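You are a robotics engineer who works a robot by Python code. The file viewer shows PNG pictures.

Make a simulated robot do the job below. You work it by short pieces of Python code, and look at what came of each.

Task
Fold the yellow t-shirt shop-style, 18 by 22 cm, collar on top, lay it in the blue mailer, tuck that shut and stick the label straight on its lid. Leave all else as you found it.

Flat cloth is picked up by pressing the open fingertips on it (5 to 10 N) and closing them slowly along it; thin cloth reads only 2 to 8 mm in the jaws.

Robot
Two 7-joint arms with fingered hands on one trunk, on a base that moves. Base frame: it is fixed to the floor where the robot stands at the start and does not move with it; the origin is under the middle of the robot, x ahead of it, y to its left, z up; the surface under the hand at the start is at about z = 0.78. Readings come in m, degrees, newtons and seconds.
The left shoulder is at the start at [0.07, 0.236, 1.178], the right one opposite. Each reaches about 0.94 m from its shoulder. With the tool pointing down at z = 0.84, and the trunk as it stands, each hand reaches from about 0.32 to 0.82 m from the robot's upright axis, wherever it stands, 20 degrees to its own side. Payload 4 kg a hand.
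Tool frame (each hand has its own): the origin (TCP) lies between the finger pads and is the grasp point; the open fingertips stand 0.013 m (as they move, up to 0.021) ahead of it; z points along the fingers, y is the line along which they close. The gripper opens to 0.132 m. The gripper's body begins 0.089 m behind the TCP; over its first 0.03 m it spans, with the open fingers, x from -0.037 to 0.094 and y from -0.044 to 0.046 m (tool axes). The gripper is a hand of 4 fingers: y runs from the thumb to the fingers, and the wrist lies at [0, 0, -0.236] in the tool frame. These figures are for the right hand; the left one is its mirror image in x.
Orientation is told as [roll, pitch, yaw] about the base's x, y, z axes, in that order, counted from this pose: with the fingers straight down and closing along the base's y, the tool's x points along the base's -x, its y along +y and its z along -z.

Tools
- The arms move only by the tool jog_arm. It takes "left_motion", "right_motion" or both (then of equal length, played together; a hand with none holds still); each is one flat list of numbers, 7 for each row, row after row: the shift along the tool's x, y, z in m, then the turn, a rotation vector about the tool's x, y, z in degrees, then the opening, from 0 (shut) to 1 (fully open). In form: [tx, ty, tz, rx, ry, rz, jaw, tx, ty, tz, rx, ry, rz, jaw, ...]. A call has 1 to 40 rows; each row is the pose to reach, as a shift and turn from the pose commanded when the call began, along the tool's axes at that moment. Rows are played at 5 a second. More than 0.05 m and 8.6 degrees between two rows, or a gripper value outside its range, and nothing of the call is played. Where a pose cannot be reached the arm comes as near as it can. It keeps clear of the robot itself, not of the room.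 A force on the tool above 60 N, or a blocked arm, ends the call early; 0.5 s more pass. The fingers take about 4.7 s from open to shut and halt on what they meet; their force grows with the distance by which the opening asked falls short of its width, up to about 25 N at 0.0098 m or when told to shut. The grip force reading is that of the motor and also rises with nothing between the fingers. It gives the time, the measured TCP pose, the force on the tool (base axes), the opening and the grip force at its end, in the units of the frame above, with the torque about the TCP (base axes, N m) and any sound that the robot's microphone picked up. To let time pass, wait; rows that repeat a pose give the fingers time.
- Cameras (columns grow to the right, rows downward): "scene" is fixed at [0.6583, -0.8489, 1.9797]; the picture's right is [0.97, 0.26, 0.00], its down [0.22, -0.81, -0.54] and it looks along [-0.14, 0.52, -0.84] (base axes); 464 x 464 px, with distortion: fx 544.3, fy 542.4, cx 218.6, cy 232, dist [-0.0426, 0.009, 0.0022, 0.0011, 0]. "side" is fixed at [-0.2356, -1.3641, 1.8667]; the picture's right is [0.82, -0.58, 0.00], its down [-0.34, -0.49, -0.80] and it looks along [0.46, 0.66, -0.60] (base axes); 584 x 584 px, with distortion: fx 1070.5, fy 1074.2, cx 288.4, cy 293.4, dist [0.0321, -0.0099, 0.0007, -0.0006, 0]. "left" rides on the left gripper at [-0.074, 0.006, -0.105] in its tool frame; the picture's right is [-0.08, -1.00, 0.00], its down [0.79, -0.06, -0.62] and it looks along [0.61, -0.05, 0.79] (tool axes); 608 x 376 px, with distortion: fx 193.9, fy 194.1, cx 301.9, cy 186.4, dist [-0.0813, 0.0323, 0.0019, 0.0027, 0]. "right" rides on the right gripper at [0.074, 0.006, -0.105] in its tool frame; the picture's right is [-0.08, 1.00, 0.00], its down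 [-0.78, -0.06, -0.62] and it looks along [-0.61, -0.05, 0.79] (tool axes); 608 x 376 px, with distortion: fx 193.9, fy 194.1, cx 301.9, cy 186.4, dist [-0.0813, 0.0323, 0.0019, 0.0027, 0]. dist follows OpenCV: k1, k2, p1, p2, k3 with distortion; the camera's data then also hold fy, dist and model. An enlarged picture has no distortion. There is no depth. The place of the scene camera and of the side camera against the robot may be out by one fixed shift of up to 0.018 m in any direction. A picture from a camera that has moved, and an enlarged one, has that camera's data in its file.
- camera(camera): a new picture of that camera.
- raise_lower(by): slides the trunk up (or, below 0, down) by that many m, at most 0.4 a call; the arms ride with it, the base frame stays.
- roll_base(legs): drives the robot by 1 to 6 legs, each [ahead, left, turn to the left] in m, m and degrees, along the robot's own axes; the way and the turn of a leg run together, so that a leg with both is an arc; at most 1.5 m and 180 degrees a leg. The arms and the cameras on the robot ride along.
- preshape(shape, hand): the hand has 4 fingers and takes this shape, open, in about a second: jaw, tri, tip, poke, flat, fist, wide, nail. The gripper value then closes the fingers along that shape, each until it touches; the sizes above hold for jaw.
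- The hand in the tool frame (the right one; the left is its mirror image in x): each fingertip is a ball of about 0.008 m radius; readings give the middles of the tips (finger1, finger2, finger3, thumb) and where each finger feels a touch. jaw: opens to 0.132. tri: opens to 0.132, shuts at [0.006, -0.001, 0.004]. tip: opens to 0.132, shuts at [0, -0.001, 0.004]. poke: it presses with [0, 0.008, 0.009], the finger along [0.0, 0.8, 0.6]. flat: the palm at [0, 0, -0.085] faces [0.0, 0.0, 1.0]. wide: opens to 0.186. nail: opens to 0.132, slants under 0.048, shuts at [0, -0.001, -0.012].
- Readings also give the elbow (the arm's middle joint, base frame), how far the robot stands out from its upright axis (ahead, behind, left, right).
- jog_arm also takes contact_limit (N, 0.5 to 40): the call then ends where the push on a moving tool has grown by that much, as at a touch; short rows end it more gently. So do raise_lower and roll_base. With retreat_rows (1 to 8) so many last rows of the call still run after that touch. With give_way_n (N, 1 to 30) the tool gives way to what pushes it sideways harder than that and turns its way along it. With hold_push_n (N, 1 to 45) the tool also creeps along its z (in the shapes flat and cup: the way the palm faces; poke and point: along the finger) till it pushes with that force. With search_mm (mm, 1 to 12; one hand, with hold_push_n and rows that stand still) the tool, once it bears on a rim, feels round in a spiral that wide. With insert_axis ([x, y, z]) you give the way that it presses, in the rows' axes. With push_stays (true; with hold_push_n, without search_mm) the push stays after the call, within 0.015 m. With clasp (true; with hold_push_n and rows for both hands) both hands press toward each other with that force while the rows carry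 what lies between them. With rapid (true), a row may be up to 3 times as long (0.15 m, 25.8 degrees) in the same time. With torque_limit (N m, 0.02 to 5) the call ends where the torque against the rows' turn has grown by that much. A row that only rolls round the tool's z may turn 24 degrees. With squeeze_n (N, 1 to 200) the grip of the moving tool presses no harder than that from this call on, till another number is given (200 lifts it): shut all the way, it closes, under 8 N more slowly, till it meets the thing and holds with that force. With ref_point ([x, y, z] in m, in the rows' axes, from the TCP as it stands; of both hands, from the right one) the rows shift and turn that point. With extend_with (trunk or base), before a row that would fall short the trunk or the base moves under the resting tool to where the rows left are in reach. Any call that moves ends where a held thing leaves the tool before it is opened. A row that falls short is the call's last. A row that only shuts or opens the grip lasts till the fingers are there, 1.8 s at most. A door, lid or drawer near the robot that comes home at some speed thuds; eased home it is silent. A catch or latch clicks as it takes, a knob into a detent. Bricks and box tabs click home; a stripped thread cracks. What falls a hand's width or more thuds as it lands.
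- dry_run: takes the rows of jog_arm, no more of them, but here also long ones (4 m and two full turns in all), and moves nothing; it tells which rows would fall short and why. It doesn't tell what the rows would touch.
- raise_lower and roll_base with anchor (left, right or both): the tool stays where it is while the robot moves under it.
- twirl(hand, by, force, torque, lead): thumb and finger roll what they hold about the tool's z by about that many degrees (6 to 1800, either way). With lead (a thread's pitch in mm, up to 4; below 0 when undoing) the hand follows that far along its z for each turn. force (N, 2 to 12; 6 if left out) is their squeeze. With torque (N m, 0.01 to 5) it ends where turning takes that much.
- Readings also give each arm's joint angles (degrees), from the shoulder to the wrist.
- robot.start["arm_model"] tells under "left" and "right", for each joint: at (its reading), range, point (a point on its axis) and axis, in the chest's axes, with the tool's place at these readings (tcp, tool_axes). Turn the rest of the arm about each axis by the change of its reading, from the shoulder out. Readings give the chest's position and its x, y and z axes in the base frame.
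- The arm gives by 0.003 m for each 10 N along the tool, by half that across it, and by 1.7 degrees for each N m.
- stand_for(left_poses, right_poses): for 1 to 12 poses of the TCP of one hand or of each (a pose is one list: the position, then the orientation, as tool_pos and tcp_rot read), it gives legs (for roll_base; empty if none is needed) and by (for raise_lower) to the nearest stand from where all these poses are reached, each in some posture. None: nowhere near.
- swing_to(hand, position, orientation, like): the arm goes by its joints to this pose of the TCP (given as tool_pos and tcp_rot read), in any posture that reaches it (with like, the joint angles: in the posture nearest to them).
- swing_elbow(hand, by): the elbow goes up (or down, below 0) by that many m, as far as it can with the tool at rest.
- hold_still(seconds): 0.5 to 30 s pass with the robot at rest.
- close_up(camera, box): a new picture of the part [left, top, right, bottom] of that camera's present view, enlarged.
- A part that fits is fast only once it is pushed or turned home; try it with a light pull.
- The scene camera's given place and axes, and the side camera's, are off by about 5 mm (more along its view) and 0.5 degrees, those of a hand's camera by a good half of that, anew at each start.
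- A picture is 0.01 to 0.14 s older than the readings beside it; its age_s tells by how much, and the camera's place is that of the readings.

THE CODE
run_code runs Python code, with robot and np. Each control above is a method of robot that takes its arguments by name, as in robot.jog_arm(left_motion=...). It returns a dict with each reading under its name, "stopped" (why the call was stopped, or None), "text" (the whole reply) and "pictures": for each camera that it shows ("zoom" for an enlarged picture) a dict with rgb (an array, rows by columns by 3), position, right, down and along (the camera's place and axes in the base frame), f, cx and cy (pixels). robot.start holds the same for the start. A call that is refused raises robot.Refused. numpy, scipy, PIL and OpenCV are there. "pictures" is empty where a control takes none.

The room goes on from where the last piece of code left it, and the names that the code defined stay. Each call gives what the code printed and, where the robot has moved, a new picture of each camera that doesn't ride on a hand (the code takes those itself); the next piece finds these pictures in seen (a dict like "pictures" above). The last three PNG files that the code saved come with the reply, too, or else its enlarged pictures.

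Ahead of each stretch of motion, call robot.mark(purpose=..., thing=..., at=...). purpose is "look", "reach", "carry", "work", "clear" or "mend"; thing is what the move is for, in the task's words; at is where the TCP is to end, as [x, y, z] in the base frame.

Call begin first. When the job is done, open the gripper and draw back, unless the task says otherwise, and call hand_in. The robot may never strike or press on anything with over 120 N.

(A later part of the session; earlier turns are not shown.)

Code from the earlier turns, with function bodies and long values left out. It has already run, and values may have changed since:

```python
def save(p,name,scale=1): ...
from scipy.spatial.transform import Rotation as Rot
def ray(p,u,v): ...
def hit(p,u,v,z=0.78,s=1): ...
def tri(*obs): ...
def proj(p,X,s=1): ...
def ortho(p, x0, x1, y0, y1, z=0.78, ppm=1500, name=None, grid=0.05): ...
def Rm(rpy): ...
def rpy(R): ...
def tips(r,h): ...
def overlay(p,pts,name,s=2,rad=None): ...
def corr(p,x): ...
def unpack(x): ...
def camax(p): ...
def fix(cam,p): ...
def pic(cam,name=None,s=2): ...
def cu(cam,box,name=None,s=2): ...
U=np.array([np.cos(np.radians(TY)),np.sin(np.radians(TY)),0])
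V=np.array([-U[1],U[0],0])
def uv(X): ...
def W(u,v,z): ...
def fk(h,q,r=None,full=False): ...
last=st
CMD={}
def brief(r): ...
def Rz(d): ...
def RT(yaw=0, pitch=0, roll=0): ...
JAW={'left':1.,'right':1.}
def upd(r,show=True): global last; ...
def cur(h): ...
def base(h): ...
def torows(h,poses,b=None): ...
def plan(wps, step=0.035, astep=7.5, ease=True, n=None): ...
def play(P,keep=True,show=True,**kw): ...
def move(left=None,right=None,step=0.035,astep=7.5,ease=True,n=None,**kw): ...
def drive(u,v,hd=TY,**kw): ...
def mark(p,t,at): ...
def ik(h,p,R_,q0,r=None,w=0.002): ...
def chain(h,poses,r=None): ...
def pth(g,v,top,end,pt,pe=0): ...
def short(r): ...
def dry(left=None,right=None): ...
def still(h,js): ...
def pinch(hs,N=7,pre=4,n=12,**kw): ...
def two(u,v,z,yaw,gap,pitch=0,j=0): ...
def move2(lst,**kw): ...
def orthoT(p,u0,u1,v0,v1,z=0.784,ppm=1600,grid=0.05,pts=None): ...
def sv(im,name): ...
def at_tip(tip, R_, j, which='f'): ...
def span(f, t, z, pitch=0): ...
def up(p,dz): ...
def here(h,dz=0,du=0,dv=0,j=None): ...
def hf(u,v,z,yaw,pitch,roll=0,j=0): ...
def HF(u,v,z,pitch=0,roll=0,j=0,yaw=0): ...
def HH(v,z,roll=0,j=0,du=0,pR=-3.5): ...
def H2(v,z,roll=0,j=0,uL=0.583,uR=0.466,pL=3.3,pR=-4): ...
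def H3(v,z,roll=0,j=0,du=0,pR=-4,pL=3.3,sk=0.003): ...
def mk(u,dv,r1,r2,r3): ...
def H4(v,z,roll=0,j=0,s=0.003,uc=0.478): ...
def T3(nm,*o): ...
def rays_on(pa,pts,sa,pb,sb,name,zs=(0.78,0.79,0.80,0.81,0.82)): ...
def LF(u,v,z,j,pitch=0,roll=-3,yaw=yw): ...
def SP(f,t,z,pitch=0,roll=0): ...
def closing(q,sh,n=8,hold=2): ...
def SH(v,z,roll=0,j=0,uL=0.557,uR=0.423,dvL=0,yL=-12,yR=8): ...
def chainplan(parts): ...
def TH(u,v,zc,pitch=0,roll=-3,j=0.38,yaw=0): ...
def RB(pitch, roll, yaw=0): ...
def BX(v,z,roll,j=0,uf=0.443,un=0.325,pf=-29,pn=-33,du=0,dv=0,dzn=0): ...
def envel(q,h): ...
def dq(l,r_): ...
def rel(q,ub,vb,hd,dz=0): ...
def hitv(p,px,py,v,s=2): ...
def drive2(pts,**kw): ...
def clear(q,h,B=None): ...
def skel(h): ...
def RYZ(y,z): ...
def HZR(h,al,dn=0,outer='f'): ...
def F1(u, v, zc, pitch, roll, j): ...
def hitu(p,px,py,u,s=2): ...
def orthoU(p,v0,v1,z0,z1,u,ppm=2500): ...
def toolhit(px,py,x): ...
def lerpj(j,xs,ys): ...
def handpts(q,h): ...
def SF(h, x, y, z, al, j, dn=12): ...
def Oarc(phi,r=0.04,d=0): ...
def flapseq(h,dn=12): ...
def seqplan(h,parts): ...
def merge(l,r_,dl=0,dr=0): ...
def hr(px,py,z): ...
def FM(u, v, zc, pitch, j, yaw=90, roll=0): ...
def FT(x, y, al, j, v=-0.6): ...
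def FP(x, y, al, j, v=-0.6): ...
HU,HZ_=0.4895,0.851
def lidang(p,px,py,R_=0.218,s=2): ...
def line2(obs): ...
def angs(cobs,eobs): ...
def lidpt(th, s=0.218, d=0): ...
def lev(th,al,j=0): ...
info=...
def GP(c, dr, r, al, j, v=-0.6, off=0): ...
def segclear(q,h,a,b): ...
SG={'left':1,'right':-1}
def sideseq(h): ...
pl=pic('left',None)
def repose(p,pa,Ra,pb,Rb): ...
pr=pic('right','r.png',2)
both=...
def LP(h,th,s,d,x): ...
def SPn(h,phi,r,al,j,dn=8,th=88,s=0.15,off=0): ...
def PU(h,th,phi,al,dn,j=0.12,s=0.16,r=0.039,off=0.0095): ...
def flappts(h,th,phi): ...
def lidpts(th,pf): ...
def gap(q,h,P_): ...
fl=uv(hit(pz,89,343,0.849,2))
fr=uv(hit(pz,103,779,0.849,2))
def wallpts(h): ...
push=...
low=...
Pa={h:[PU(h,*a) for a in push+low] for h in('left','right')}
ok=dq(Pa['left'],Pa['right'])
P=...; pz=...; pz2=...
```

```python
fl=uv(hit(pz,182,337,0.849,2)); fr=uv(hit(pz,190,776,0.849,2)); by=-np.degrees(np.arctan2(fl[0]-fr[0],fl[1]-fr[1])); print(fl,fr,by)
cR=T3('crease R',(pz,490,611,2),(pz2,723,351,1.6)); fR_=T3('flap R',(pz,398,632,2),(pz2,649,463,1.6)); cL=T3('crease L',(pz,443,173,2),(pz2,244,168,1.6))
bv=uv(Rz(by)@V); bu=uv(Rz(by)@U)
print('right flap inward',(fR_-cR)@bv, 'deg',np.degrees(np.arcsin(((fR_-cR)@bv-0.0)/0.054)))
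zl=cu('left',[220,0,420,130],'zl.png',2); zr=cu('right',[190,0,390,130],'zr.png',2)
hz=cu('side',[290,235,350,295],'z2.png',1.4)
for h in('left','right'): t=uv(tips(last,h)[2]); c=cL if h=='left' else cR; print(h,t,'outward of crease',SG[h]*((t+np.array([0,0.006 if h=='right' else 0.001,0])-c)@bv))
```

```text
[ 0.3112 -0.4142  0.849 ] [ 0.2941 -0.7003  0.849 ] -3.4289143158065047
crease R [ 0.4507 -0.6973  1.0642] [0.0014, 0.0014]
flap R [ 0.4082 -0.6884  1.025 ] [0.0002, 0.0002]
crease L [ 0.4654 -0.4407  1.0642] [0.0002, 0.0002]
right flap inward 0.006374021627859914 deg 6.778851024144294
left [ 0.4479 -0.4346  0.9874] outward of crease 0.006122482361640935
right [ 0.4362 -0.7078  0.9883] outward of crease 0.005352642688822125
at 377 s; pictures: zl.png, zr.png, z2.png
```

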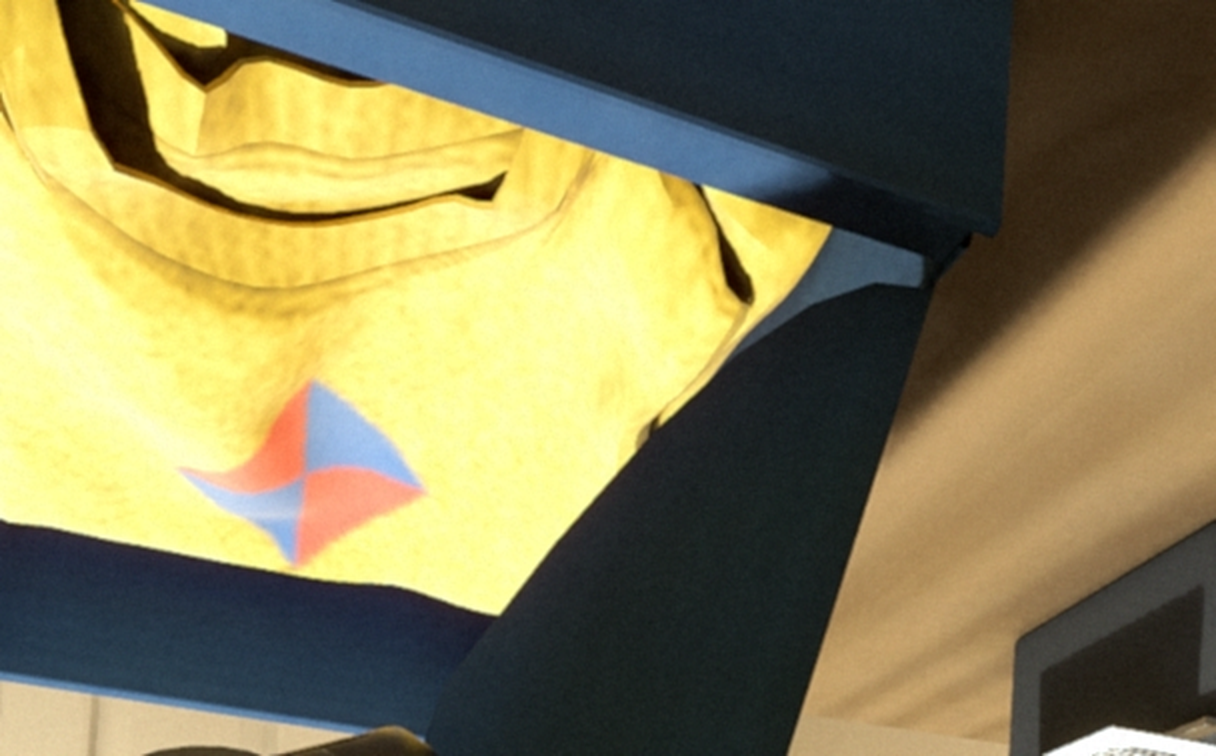

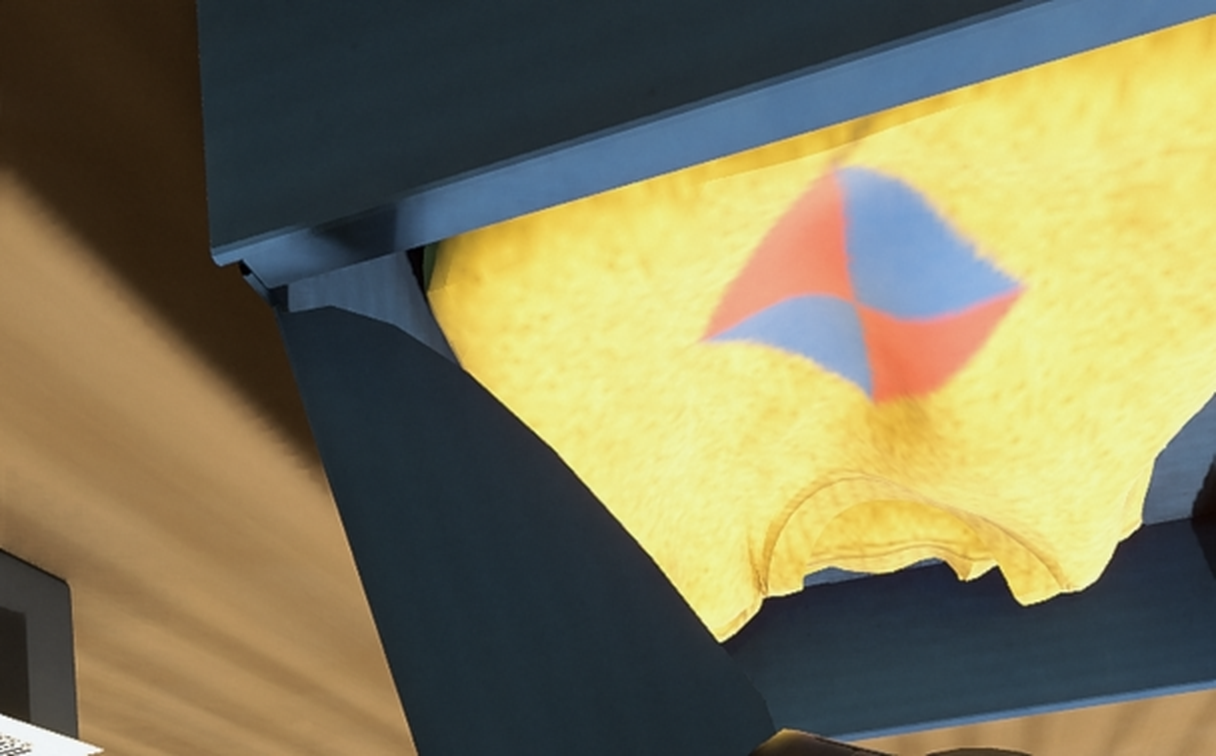

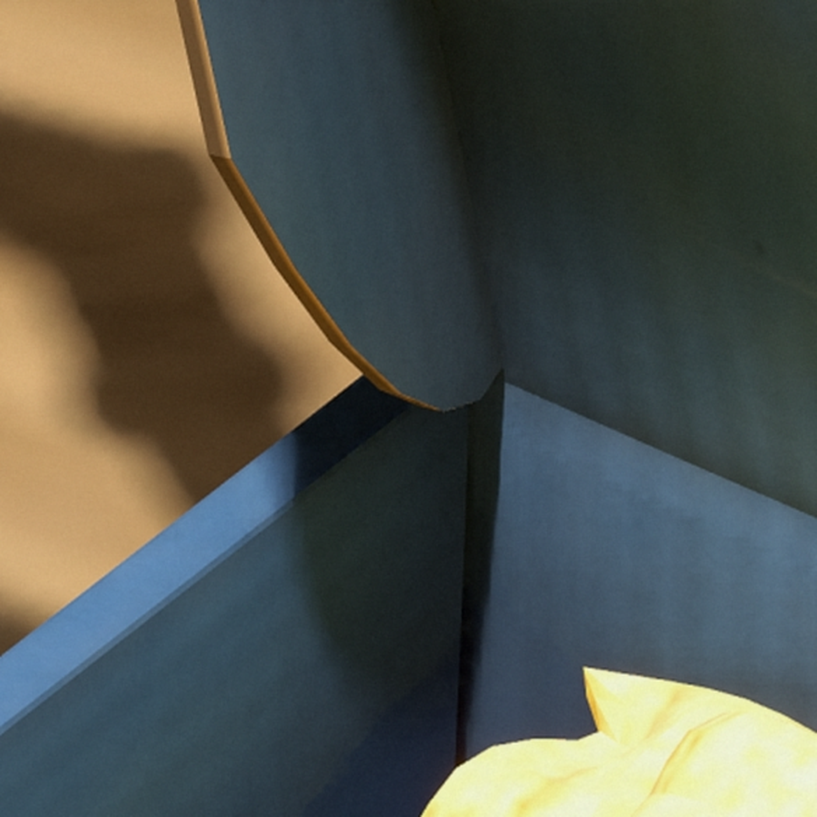

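```python
BY=-3.4; HP={'left':np.array([0.530,-0.4395]),'right':np.array([0.5157,-0.7078])}
def f3(h,q): return q[0]+q[1]@np.array([-0.023 if h=='right' else 0.023,0.008+0.066*q[2],0.005])
def PQ(h,th,s,d,x,al,dn,j=0.12):
    R_=Rz(BY)@HZR(h,al,dn,'t'); return (LP(h,th,s,d,x)-f3(h,(np.zeros(3),R_,j)),R_,j)
th0=73.3; SD={}
for h in('left','right'):
    X=f3(h,(*base(h),0.12))-LP(h,th0,0,0,0); SD[h]=[float(X@(LP(h,th0,*e)-LP(h,th0,0,0,0))) for e in np.eye(3)]; print(h,np.round(SD[h],4))
low=[(71,0,12,39),(67,0,11,40),(62,0,10,42),(56,0,9,44),(50,0,8,47),(44,0,7,49),(38,0.0005,5,51),(32,0.001,4,53),(27,0.0015,2,55),(23,0.002,1,56),(21,0.002,0,57)]
P={h:[PQ(h,th,SD[h][0]-0.001*min(1,(th0-th)/10),SD[h][1],SD[h][2]+dx,al,dn) for th,dx,al,dn in low] for h in SD}
print([gap(P[h][-1],h,wallpts(h))+0.0015 for h in P]); ok=dq(P['left'],P['right']); print(ok)
if ok=='ok':
    mark('work','blue mailer',P['right'][-1][0]); play(P)
    pz=cu('scene',[150,200,350,440],'z.png',2); both(); pz2=cu('side',[200,150,500,450],'z2.png',1.6); info('left'); info('right')
```

```text
left [ 0.1548  0.0404 -0.0019]
right [0.1542 0.0383 0.0032]
[0.0025, 0.0075]
ok
t 380.7 stopped: None
  left uvz [ 0.3902 -0.4078  0.8594] rpyT [-0.3 33.3 86.7] F [-1.4 -1.8  0.5] w 0.0165 g 0.0 elb [ 0.18 -0.07  1.24] q [ 106   36 -125   95  -33   28  -26]
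  right uvz [ 0.3743 -0.725   0.8622] rpyT [ -0.  -32.9  86.6] F [-0.7  1.1 -0.2] w 0.0165 g 0.1 elb [ 0.1  -1.    1.23] q [ 108   56 -125   98  -44   30  -39]
['left_wrist_torque: [0.35, -0.08, 0.13]', 'left_fingertips: [[-0.0233, 0.016, 0.0056], [-0.0003, 0.0161, 0.005], [0.0223, 0.0158, 0.0051], [0.0, -0.0177, 0.0026]]']
['right_wrist_torque: [-0.1, -0.15, -0.07]', 'right_fingertips: [[0.0235, 0.0162, 0.0054], [-0.0001, 0.0161, 0.005], [-0.023, 0.0156, 0.0049], [0.0, -0.0186, 0.0028]]']
at 381 s; pictures: scene, side, z.png, h.png, z2.png
```

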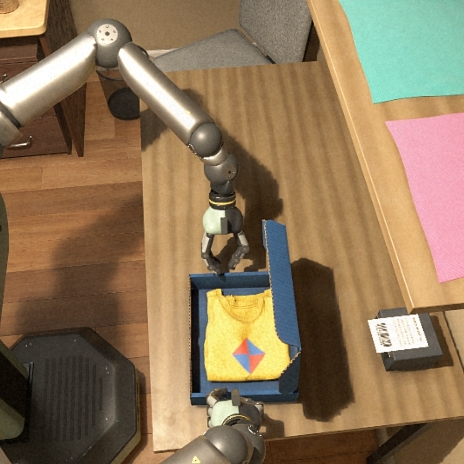

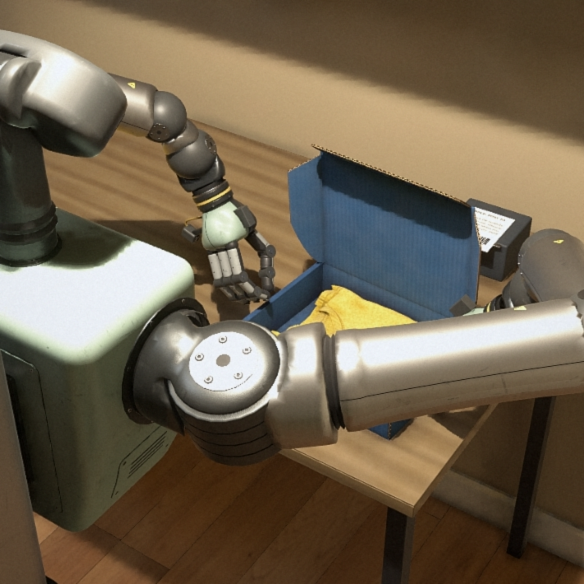

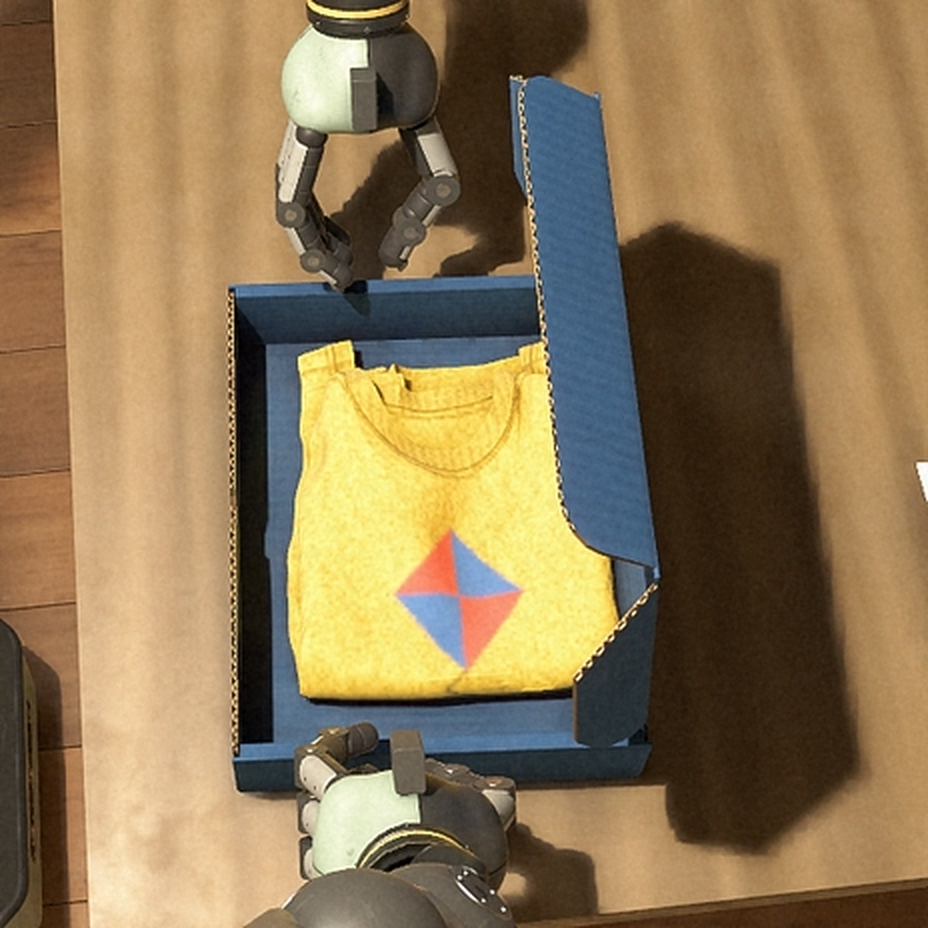

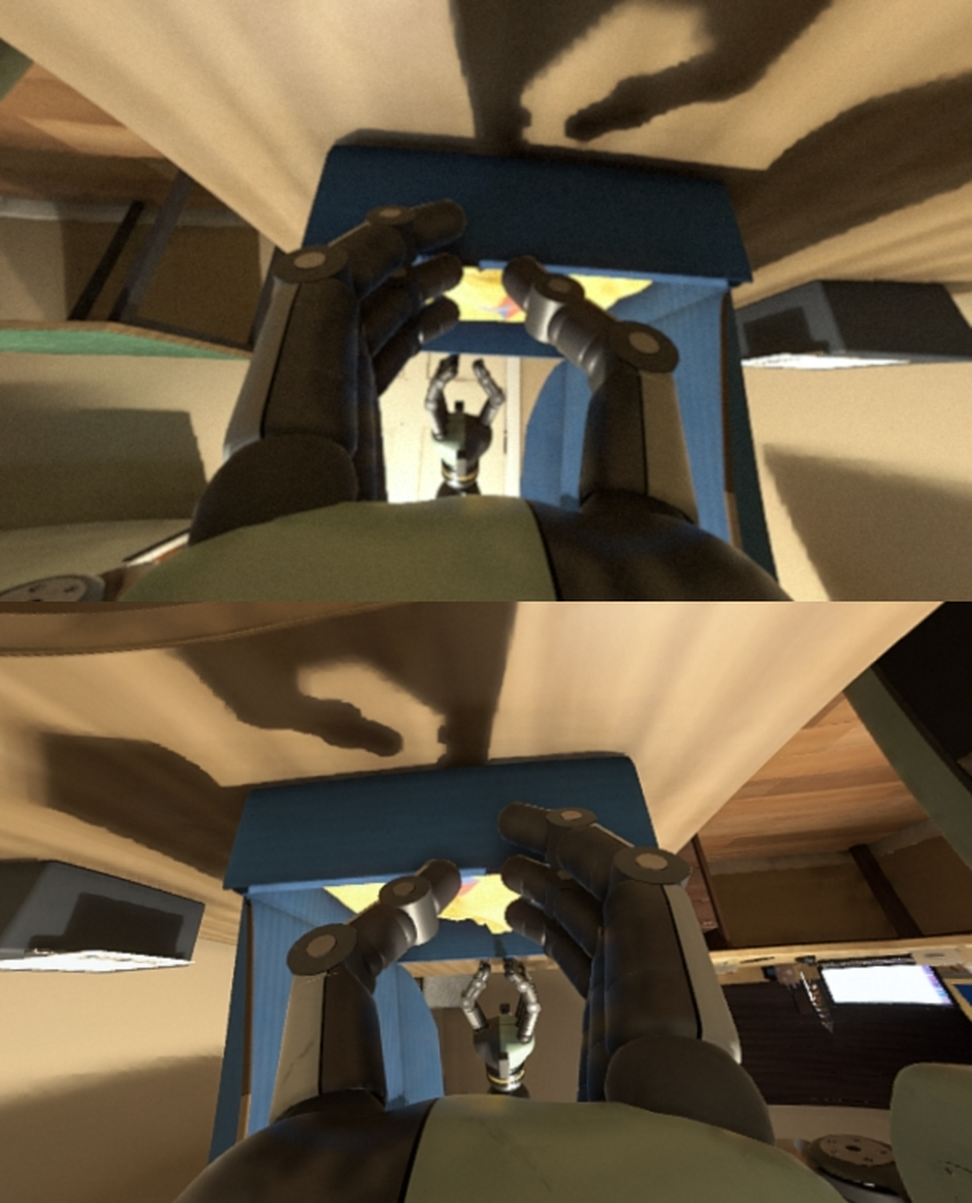

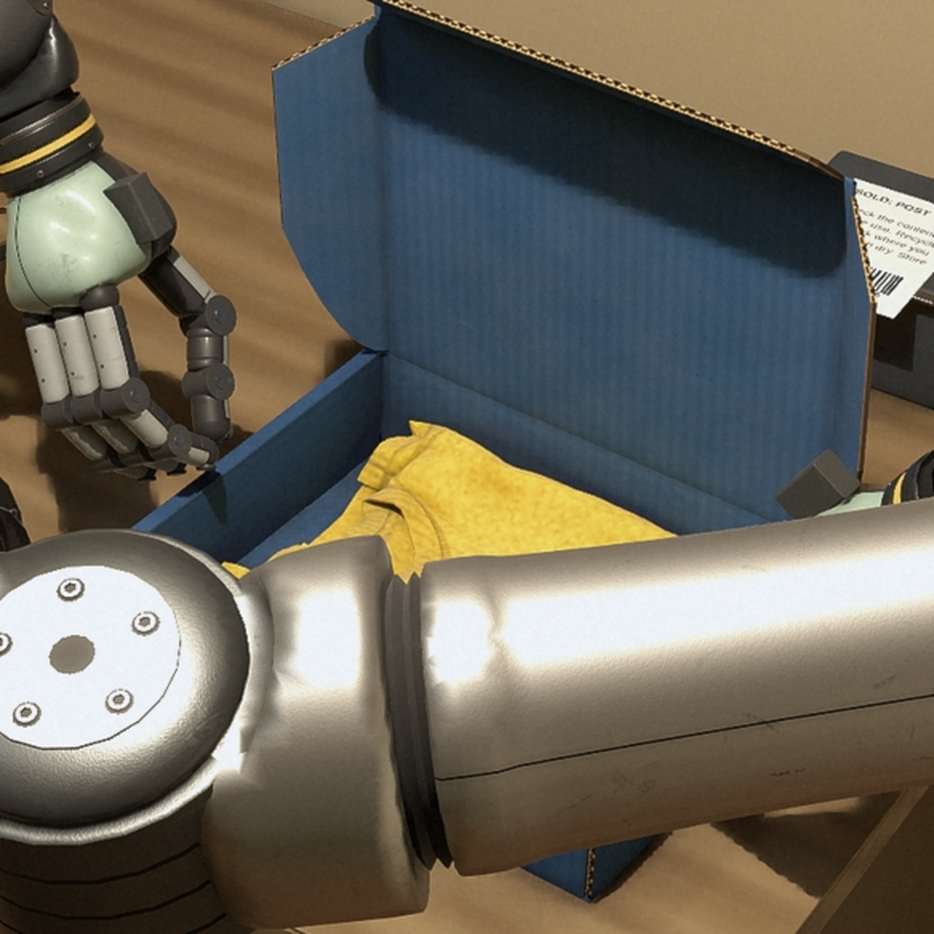

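```python
fl=uv(hit(pz,230,286,0.849,2)); fr=uv(hit(pz,233,758,0.849,2)); by=-np.degrees(np.arctan2(fl[0]-fr[0],fl[1]-fr[1])); print(fl,fr,by)
cR=T3('crease R',(pz,657,574,2),(pz2,851,179,1.6)); fR_=T3('flap R',(pz,577,683,2),(pz2,874,305,1.6)); fL_=T3('flap L',(pz,511,78,2),(pz2,273,69,1.6)); cL=uv(hit(pz,598,95,cR[2],2)); print(cL)
def setbox(fl,fr):
    global BY,HP,HS
    BY=-np.degrees(np.arctan2(fl[0]-fr[0],fl[1]-fr[1])); bu=uv(Rz(BY)@U)[:2]; bv=uv(Rz(BY)@V)[:2]; c=(fl[:2]+fr[:2])/2+bu*0.2203
    HS={'left':c+bv*0.131,'right':c-bv*0.130}; HP={'left':HS['left']+[0,-0.001],'right':HS['right']+[0.001,-0.006]}; print(BY,HS)
setbox(fl,fr)
bu=uv(Rz(BY)@U); bv=uv(Rz(BY)@V)
thn=np.degrees(np.arctan2(cR[2]-HZ_,(np.append(HS['right'],0)-cR)[:2]@bu[:2])); print('lid',thn)
for nm,f,c,sg in(('L',fL_,cL,1),('R',fR_,cR,-1)):
    x=sg*(f-c)@bv; print(nm,x,np.degrees(np.arccos(x/0.053)))
```

```text
[ 0.3081 -0.4127  0.849 ] [ 0.2885 -0.6966  0.849 ] -3.951662483873594
crease R [ 0.4902 -0.696   1.0673] [0.0001, 0.0001]
flap R [ 0.4507 -0.7309  1.0349] [0.0007, 0.0007]
flap L [ 0.4691 -0.4021  1.036 ] [0.0003, 0.0003]
[ 0.5072 -0.4381  1.0673]
-3.951662483873594 {'left': array([ 0.5271, -0.4391]), 'right': array([ 0.5091, -0.6995])}
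lid 84.94255002460494
L 0.03326243150278789 51.127235667548746
R 0.03752413676589766 44.927368699335304
at 381 s; pictures: none, as the robot has not moved
```

```python
def Rlid(h,th,al,dn): return Rz(BY)@Rot.from_rotvec(V*np.radians(th-90)).as_matrix()@HZR(h,al,dn,'t')
def lidco(h,th,X): 
    o=LP(h,th,0,0,0); return np.array([(X-o)@(LP(h,th,*e)-o) for e in np.eye(3)])
def HK(h,th,phi,al,dn,g=0,s=0.178,r=0.038,off=0.0095,j=None):
    a=np.radians(phi); R_=Rlid(h,th,al,dn); F=LP(h,th,s,r*np.sin(a)-off*np.cos(a),r*np.cos(a)+off*np.sin(a))
    def mk(j): return (F-f3(h,(np.zeros(3),R_,j)),R_,j)
    def td(j): q=mk(j); return lidco(h,th,q[0]+R_@np.array([0,-0.010-0.066*j,0.004]))
    if j is None: j=float(np.clip((-0.0095-g-td(0)[1])/(td(1)[1]-td(0)[1]),0,1))
    HK.thumb=td(j); return mk(j)
print(uv(Rlid('left',60,0,0)[:,1]),uv(LP('left',60,0,1,0)-LP('left',60,0,0,0)))
for th in(85,78):
  for al,dn in[(-22,10),(-28,20),(-33,30),(-38,42)]:
    o=[]
    for h in('left','right'):
        q=HK(h,th,97,al,dn,0.003); qq,e,a,el,wr=ik(h,q[0],q[1],np.array(last[h+'_joint angles'])); o.append((round(e,3),round(a,1),qq.round().astype(int).tolist(),wr.round(2).tolist()))
    print(th,al,dn,'j %.2f'%q[2],HK.thumb.round(3),o)
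```

```text
[-0.864   0.0597 -0.5   ] [-0.864   0.0597 -0.5   ]
85 -22 10 j 0.27 [ 0.156 -0.012 -0.011] [(np.float64(0.006), np.float64(1.7), [82, 7, -108, 10, 0, 108, -22], [0.59, -0.22, 1.06]), (np.float64(0.0), np.float64(0.0), [86, 29, -113, 26, -12, 108, -36], [0.55, -0.93, 1.05])]
85 -28 20 j 0.27 [ 0.157 -0.012 -0.013] [(np.float64(0.009), np.float64(2.7), [86, 5, -119, 10, 0, 108, -24], [0.6, -0.24, 1.1]), (np.float64(0.0), np.float64(0.0), [90, 24, -124, 21, -7, 111, -35], [0.57, -0.91, 1.1])]
85 -33 30 j 0.27 [ 0.159 -0.013 -0.014] [(np.float64(0.009), np.float64(2.7), [90, 3, -129, 10, 0, 108, -27], [0.6, -0.27, 1.14]), (np.float64(0.0), np.float64(0.0), [97, 22, -136, 25, -8, 108, -40], [0.58, -0.89, 1.14])]
85 -38 42 j 0.26 [ 0.162 -0.012 -0.015] [(np.float64(0.005), np.float64(1.6), [95, -1, -140, 10, 0, 107, -31], [0.6, -0.3, 1.18]), (np.float64(0.0), np.float64(0.0), [104, 22, -145, 34, 12, 101, -25], [0.57, -0.85, 1.18])]
78 -22 10 j 0.27 [ 0.156 -0.013 -0.011] [(np.float64(0.0), np.float64(0.0), [87, 17, -111, 32, -9, 97, -36], [0.57, -0.22, 1.06]), (np.float64(0.0), np.float64(0.0), [91, 37, -116, 44, -17, 97, -47], [0.53, -0.93, 1.06])]
78 -28 20 j 0.27 [ 0.157 -0.013 -0.013] [(np.float64(0.0), np.float64(0.0), [93, 14, -122, 31, -7, 97, -37], [0.58, -0.24, 1.1]), (np.float64(0.0), np.float64(0.0), [100, 33, -129, 45, -15, 96, -49], [0.54, -0.91, 1.1])]
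78 -33 30 j 0.27 [ 0.159 -0.012 -0.014] [(np.float64(0.0), np.float64(0.0), [100, 12, -132, 35, -7, 94, -39], [0.58, -0.27, 1.14]), (np.float64(0.0), np.float64(0.0), [107, 30, -139, 48, -16, 93, -52], [0.54, -0.88, 1.15])]
78 -38 42 j 0.26 [ 0.162 -0.012 -0.015] [(np.float64(0.0), np.float64(0.0), [108, 9, -142, 43, -9, 88, -43], [0.57, -0.3, 1.19]), (np.float64(0.001), np.float64(0.4), [114, 22, -145, 49, -47, 87, -82], [0.53, -0.85, 1.19])]
at 381 s; pictures: none, as the robot has not moved
```

```python
def lidax(h,th):
    o=LP(h,th,0,0,0); return np.stack([LP(h,th,*e)-o for e in np.eye(3)],1)   # columns s,d,x
def Rrel(h,psi,tilt,lean):
    # in lid coordinates (s,d,x): closing axis slanted by psi from +d toward -s, tilted so the thumb is deeper; wrist leaned to finger3's side
    p,t,l=np.radians([psi,tilt,lean]); y0=np.array([-np.sin(p),np.cos(p),0]); e=np.array([np.cos(p),np.sin(p),0]); X=np.array([0,0,1.])
    y=y0*np.cos(t)+X*np.sin(t); w=(X*np.cos(t)-y0*np.sin(t))*np.cos(l)+e*np.sin(l); return y,-w
def HK(h,th,phi,psi,tilt,lean,g=0,s=0.138,r=0.039,off=0.0105,j=None):
    A=lidax(h,th); y,z=Rrel(h,psi,tilt,lean); y=A@y; z=A@z; R_=np.stack([np.cross(y,z),y,z],1); a=np.radians(phi)
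    F=LP(h,th,s,r*np.sin(a)-off*np.cos(a),r*np.cos(a)+off*np.sin(a))
    def mk(j): return (F-f3(h,(np.zeros(3),R_,j)),R_,j)
    def td(j): q=mk(j); return lidco(h,th,q[0]+R_@np.array([0,-0.010-0.066*j,0.004]))
    if j is None: j=float(np.clip((-0.0095-g-td(0)[1])/(td(1)[1]-td(0)[1]),0,1))
    HK.thumb=td(j); return mk(j)
for psi,tilt,lean in[(60,24,20),(50,27,22),(40,30,25),(60,27,30)]:
    print(psi,tilt,lean)
    for h in('left','right'):
        qq=np.array(last[h+'_joint angles'])
        for th in(84,60,38):
            q=HK(h,th,98,psi,tilt,lean); qq,e,a,el,wr=ik(h,q[0],q[1],qq)
            print('  ',h[0],th,'j %.2f'%q[2],HK.thumb.round(3),round(e,3),qq.round().astype(int).tolist(),wr.round(2),'flap',gap(q,h,flappts(h,th,98)),'lid',gap(q,h,lidpts(th,48)),'wall',gap(q,h,wallpts(h)))
```

```text
60 24 20
   l 84 j 0.35 [ 0.181 -0.009 -0.013] 0.0 [106, 35, -126, 76, 0, 47, -76] [ 0.48 -0.23  1.12] flap 0.001 lid -0.0 wall 0.114
   l 60 j 0.35 [ 0.181 -0.009 -0.013] 0.0 [109, 48, -132, 101, 8, 23, -100] [ 0.38 -0.22  1.07] flap 0.001 lid -0.0 wall 0.087
   l 38 j 0.35 [ 0.181 -0.01  -0.013] 0.0 [100, 53, -137, 110, 24, 12, -129] [ 0.31 -0.22  1.  ] flap 0.001 lid -0.0 wall 0.04
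   r 84 j 0.35 [ 0.181 -0.01  -0.013] 0.0 [109, 55, -125, 81, -13, 50, -88] [ 0.44 -0.91  1.12] flap 0.001 lid -0.0 wall 0.114
   r 60 j 0.35 [ 0.181 -0.009 -0.013] 0.0 [110, 71, -129, 104, -5, 31, -111] [ 0.33 -0.9   1.07] flap 0.001 lid -0.0 wall 0.087
   r 38 j 0.35 [ 0.181 -0.01  -0.013] 0.0 [101, 77, -134, 113, 13, 22, -136] [ 0.26 -0.9   1.  ] flap 0.001 lid -0.0 wall 0.04
50 27 22
   l 84 j 0.27 [ 0.164 -0.01  -0.011] 0.0 [107, 31, -127, 70, -4, 53, -70] [ 0.5  -0.24  1.13] flap 0.001 lid 0.0 wall 0.108
   l 60 j 0.27 [ 0.164 -0.009 -0.011] 0.0 [111, 44, -133, 98, 3, 26, -92] [ 0.39 -0.23  1.09] flap 0.001 lid 0.0 wall 0.089
   l 38 j 0.27 [ 0.164 -0.01  -0.011] 0.0 [105, 51, -138, 110, 17, 10, -119] [ 0.31 -0.22  1.02] flap 0.001 lid 0.0 wall 0.041
   r 84 j 0.27 [ 0.164 -0.01  -0.011] 0.0 [111, 50, -127, 76, -18, 56, -83] [ 0.46 -0.9   1.13] flap 0.001 lid 0.001 wall 0.108
   r 60 j 0.27 [ 0.164 -0.009 -0.011] 0.0 [114, 67, -131, 102, -11, 32, -103] [ 0.35 -0.9   1.09] flap 0.001 lid 0.001 wall 0.089
   r 38 j 0.27 [ 0.164 -0.009 -0.011] 0.0 [107, 76, -136, 113, 5, 19, -128] [ 0.27 -0.89  1.02] flap 0.001 lid 0.001 wall 0.041
40 30 25
   l 84 j 0.23 [ 0.153 -0.01  -0.01 ] 0.0 [107, 26, -130, 64, -7, 60, -64] [ 0.52 -0.25  1.14] flap 0.001 lid 0.0 wall 0.104
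   l 60 j 0.23 [ 0.153 -0.009 -0.01 ] 0.0 [114, 40, -135, 95, -1, 29, -83] [ 0.41 -0.24  1.1 ] flap 0.001 lid 0.0 wall 0.087
   l 38 j 0.23 [ 0.153 -0.009 -0.01 ] 0.0 [110, 48, -140, 110, 11, 8, -108] [ 0.32 -0.23  1.04] flap 0.001 lid 0.001 wall 0.043
   r 84 j 0.23 [ 0.153 -0.009 -0.01 ] 0.0 [112, 45, -131, 70, -21, 62, -78] [ 0.48 -0.89  1.14] flap 0.001 lid 0.001 wall 0.104
   r 60 j 0.23 [ 0.153 -0.01  -0.01 ] 0.0 [118, 63, -135, 100, -15, 34, -95] [ 0.36 -0.89  1.1 ] flap 0.001 lid 0.001 wall 0.087
   r 38 j 0.23 [ 0.153 -0.01  -0.01 ] 0.0 [114, 74, -139, 114, -2, 16, -119] [ 0.28 -0.88  1.04] flap 0.001 lid 0.001 wall 0.043
60 27 30
   l 84 j 0.37 [ 0.185 -0.009 -0.015] 0.0 [113, 37, -128, 86, -6, 32, -77] [ 0.45 -0.25  1.14] flap -0.002 lid -0.004 wall 0.12
   l 60 j 0.37 [ 0.185 -0.009 -0.015] 0.0 [111, 50, -133, 110, 6, 7, -103] [ 0.34 -0.24  1.08] flap -0.002 lid -0.004 wall 0.088
   l 38 j 0.37 [ 0.185 -0.009 -0.015] 0.0 [97, 54, -137, 116, 30, -2, -136] [ 0.27 -0.23  0.99] flap -0.002 lid -0.004 wall 0.039
   r 84 j 0.37 [ 0.185 -0.01  -0.015] 0.0 [115, 59, -125, 91, -20, 35, -90] [ 0.4  -0.89  1.14] flap -0.002 lid -0.004 wall 0.12
   r 60 j 0.37 [ 0.185 -0.01  -0.015] 0.0 [112, 75, -129, 114, -6, 15, -113] [ 0.29 -0.88  1.08] flap -0.002 lid -0.004 wall 0.088
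   r 38 j 0.37 [ 0.185 -0.009 -0.015] 0.0 [98, 79, -136, 119, 21, 9, -142] [ 0.22 -0.87  0.99] flap -0.002 lid -0.004 wall 0.039
at 381 s; pictures: none, as the robot has not moved
```

```python
import inspect
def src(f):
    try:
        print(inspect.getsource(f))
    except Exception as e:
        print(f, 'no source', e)
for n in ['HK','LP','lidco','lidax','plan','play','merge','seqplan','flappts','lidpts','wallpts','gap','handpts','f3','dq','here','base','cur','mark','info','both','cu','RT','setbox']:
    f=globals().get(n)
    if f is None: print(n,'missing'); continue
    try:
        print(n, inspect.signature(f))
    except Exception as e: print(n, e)
cu('scene',[150,200,350,440],'a.png',4)
cu('side',[200,150,500,450],'b.png',3)
both()
```

```text
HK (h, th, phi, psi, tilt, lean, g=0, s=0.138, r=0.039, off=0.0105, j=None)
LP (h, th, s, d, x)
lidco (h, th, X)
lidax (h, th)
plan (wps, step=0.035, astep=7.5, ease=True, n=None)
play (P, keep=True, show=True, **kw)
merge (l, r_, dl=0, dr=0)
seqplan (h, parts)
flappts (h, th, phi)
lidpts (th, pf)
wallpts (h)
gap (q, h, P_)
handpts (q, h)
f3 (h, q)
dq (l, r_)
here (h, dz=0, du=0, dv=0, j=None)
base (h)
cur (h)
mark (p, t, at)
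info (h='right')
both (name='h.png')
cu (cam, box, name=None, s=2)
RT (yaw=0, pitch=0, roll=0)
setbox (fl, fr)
at 381 s; pictures: a.png, b.png, h.png
```

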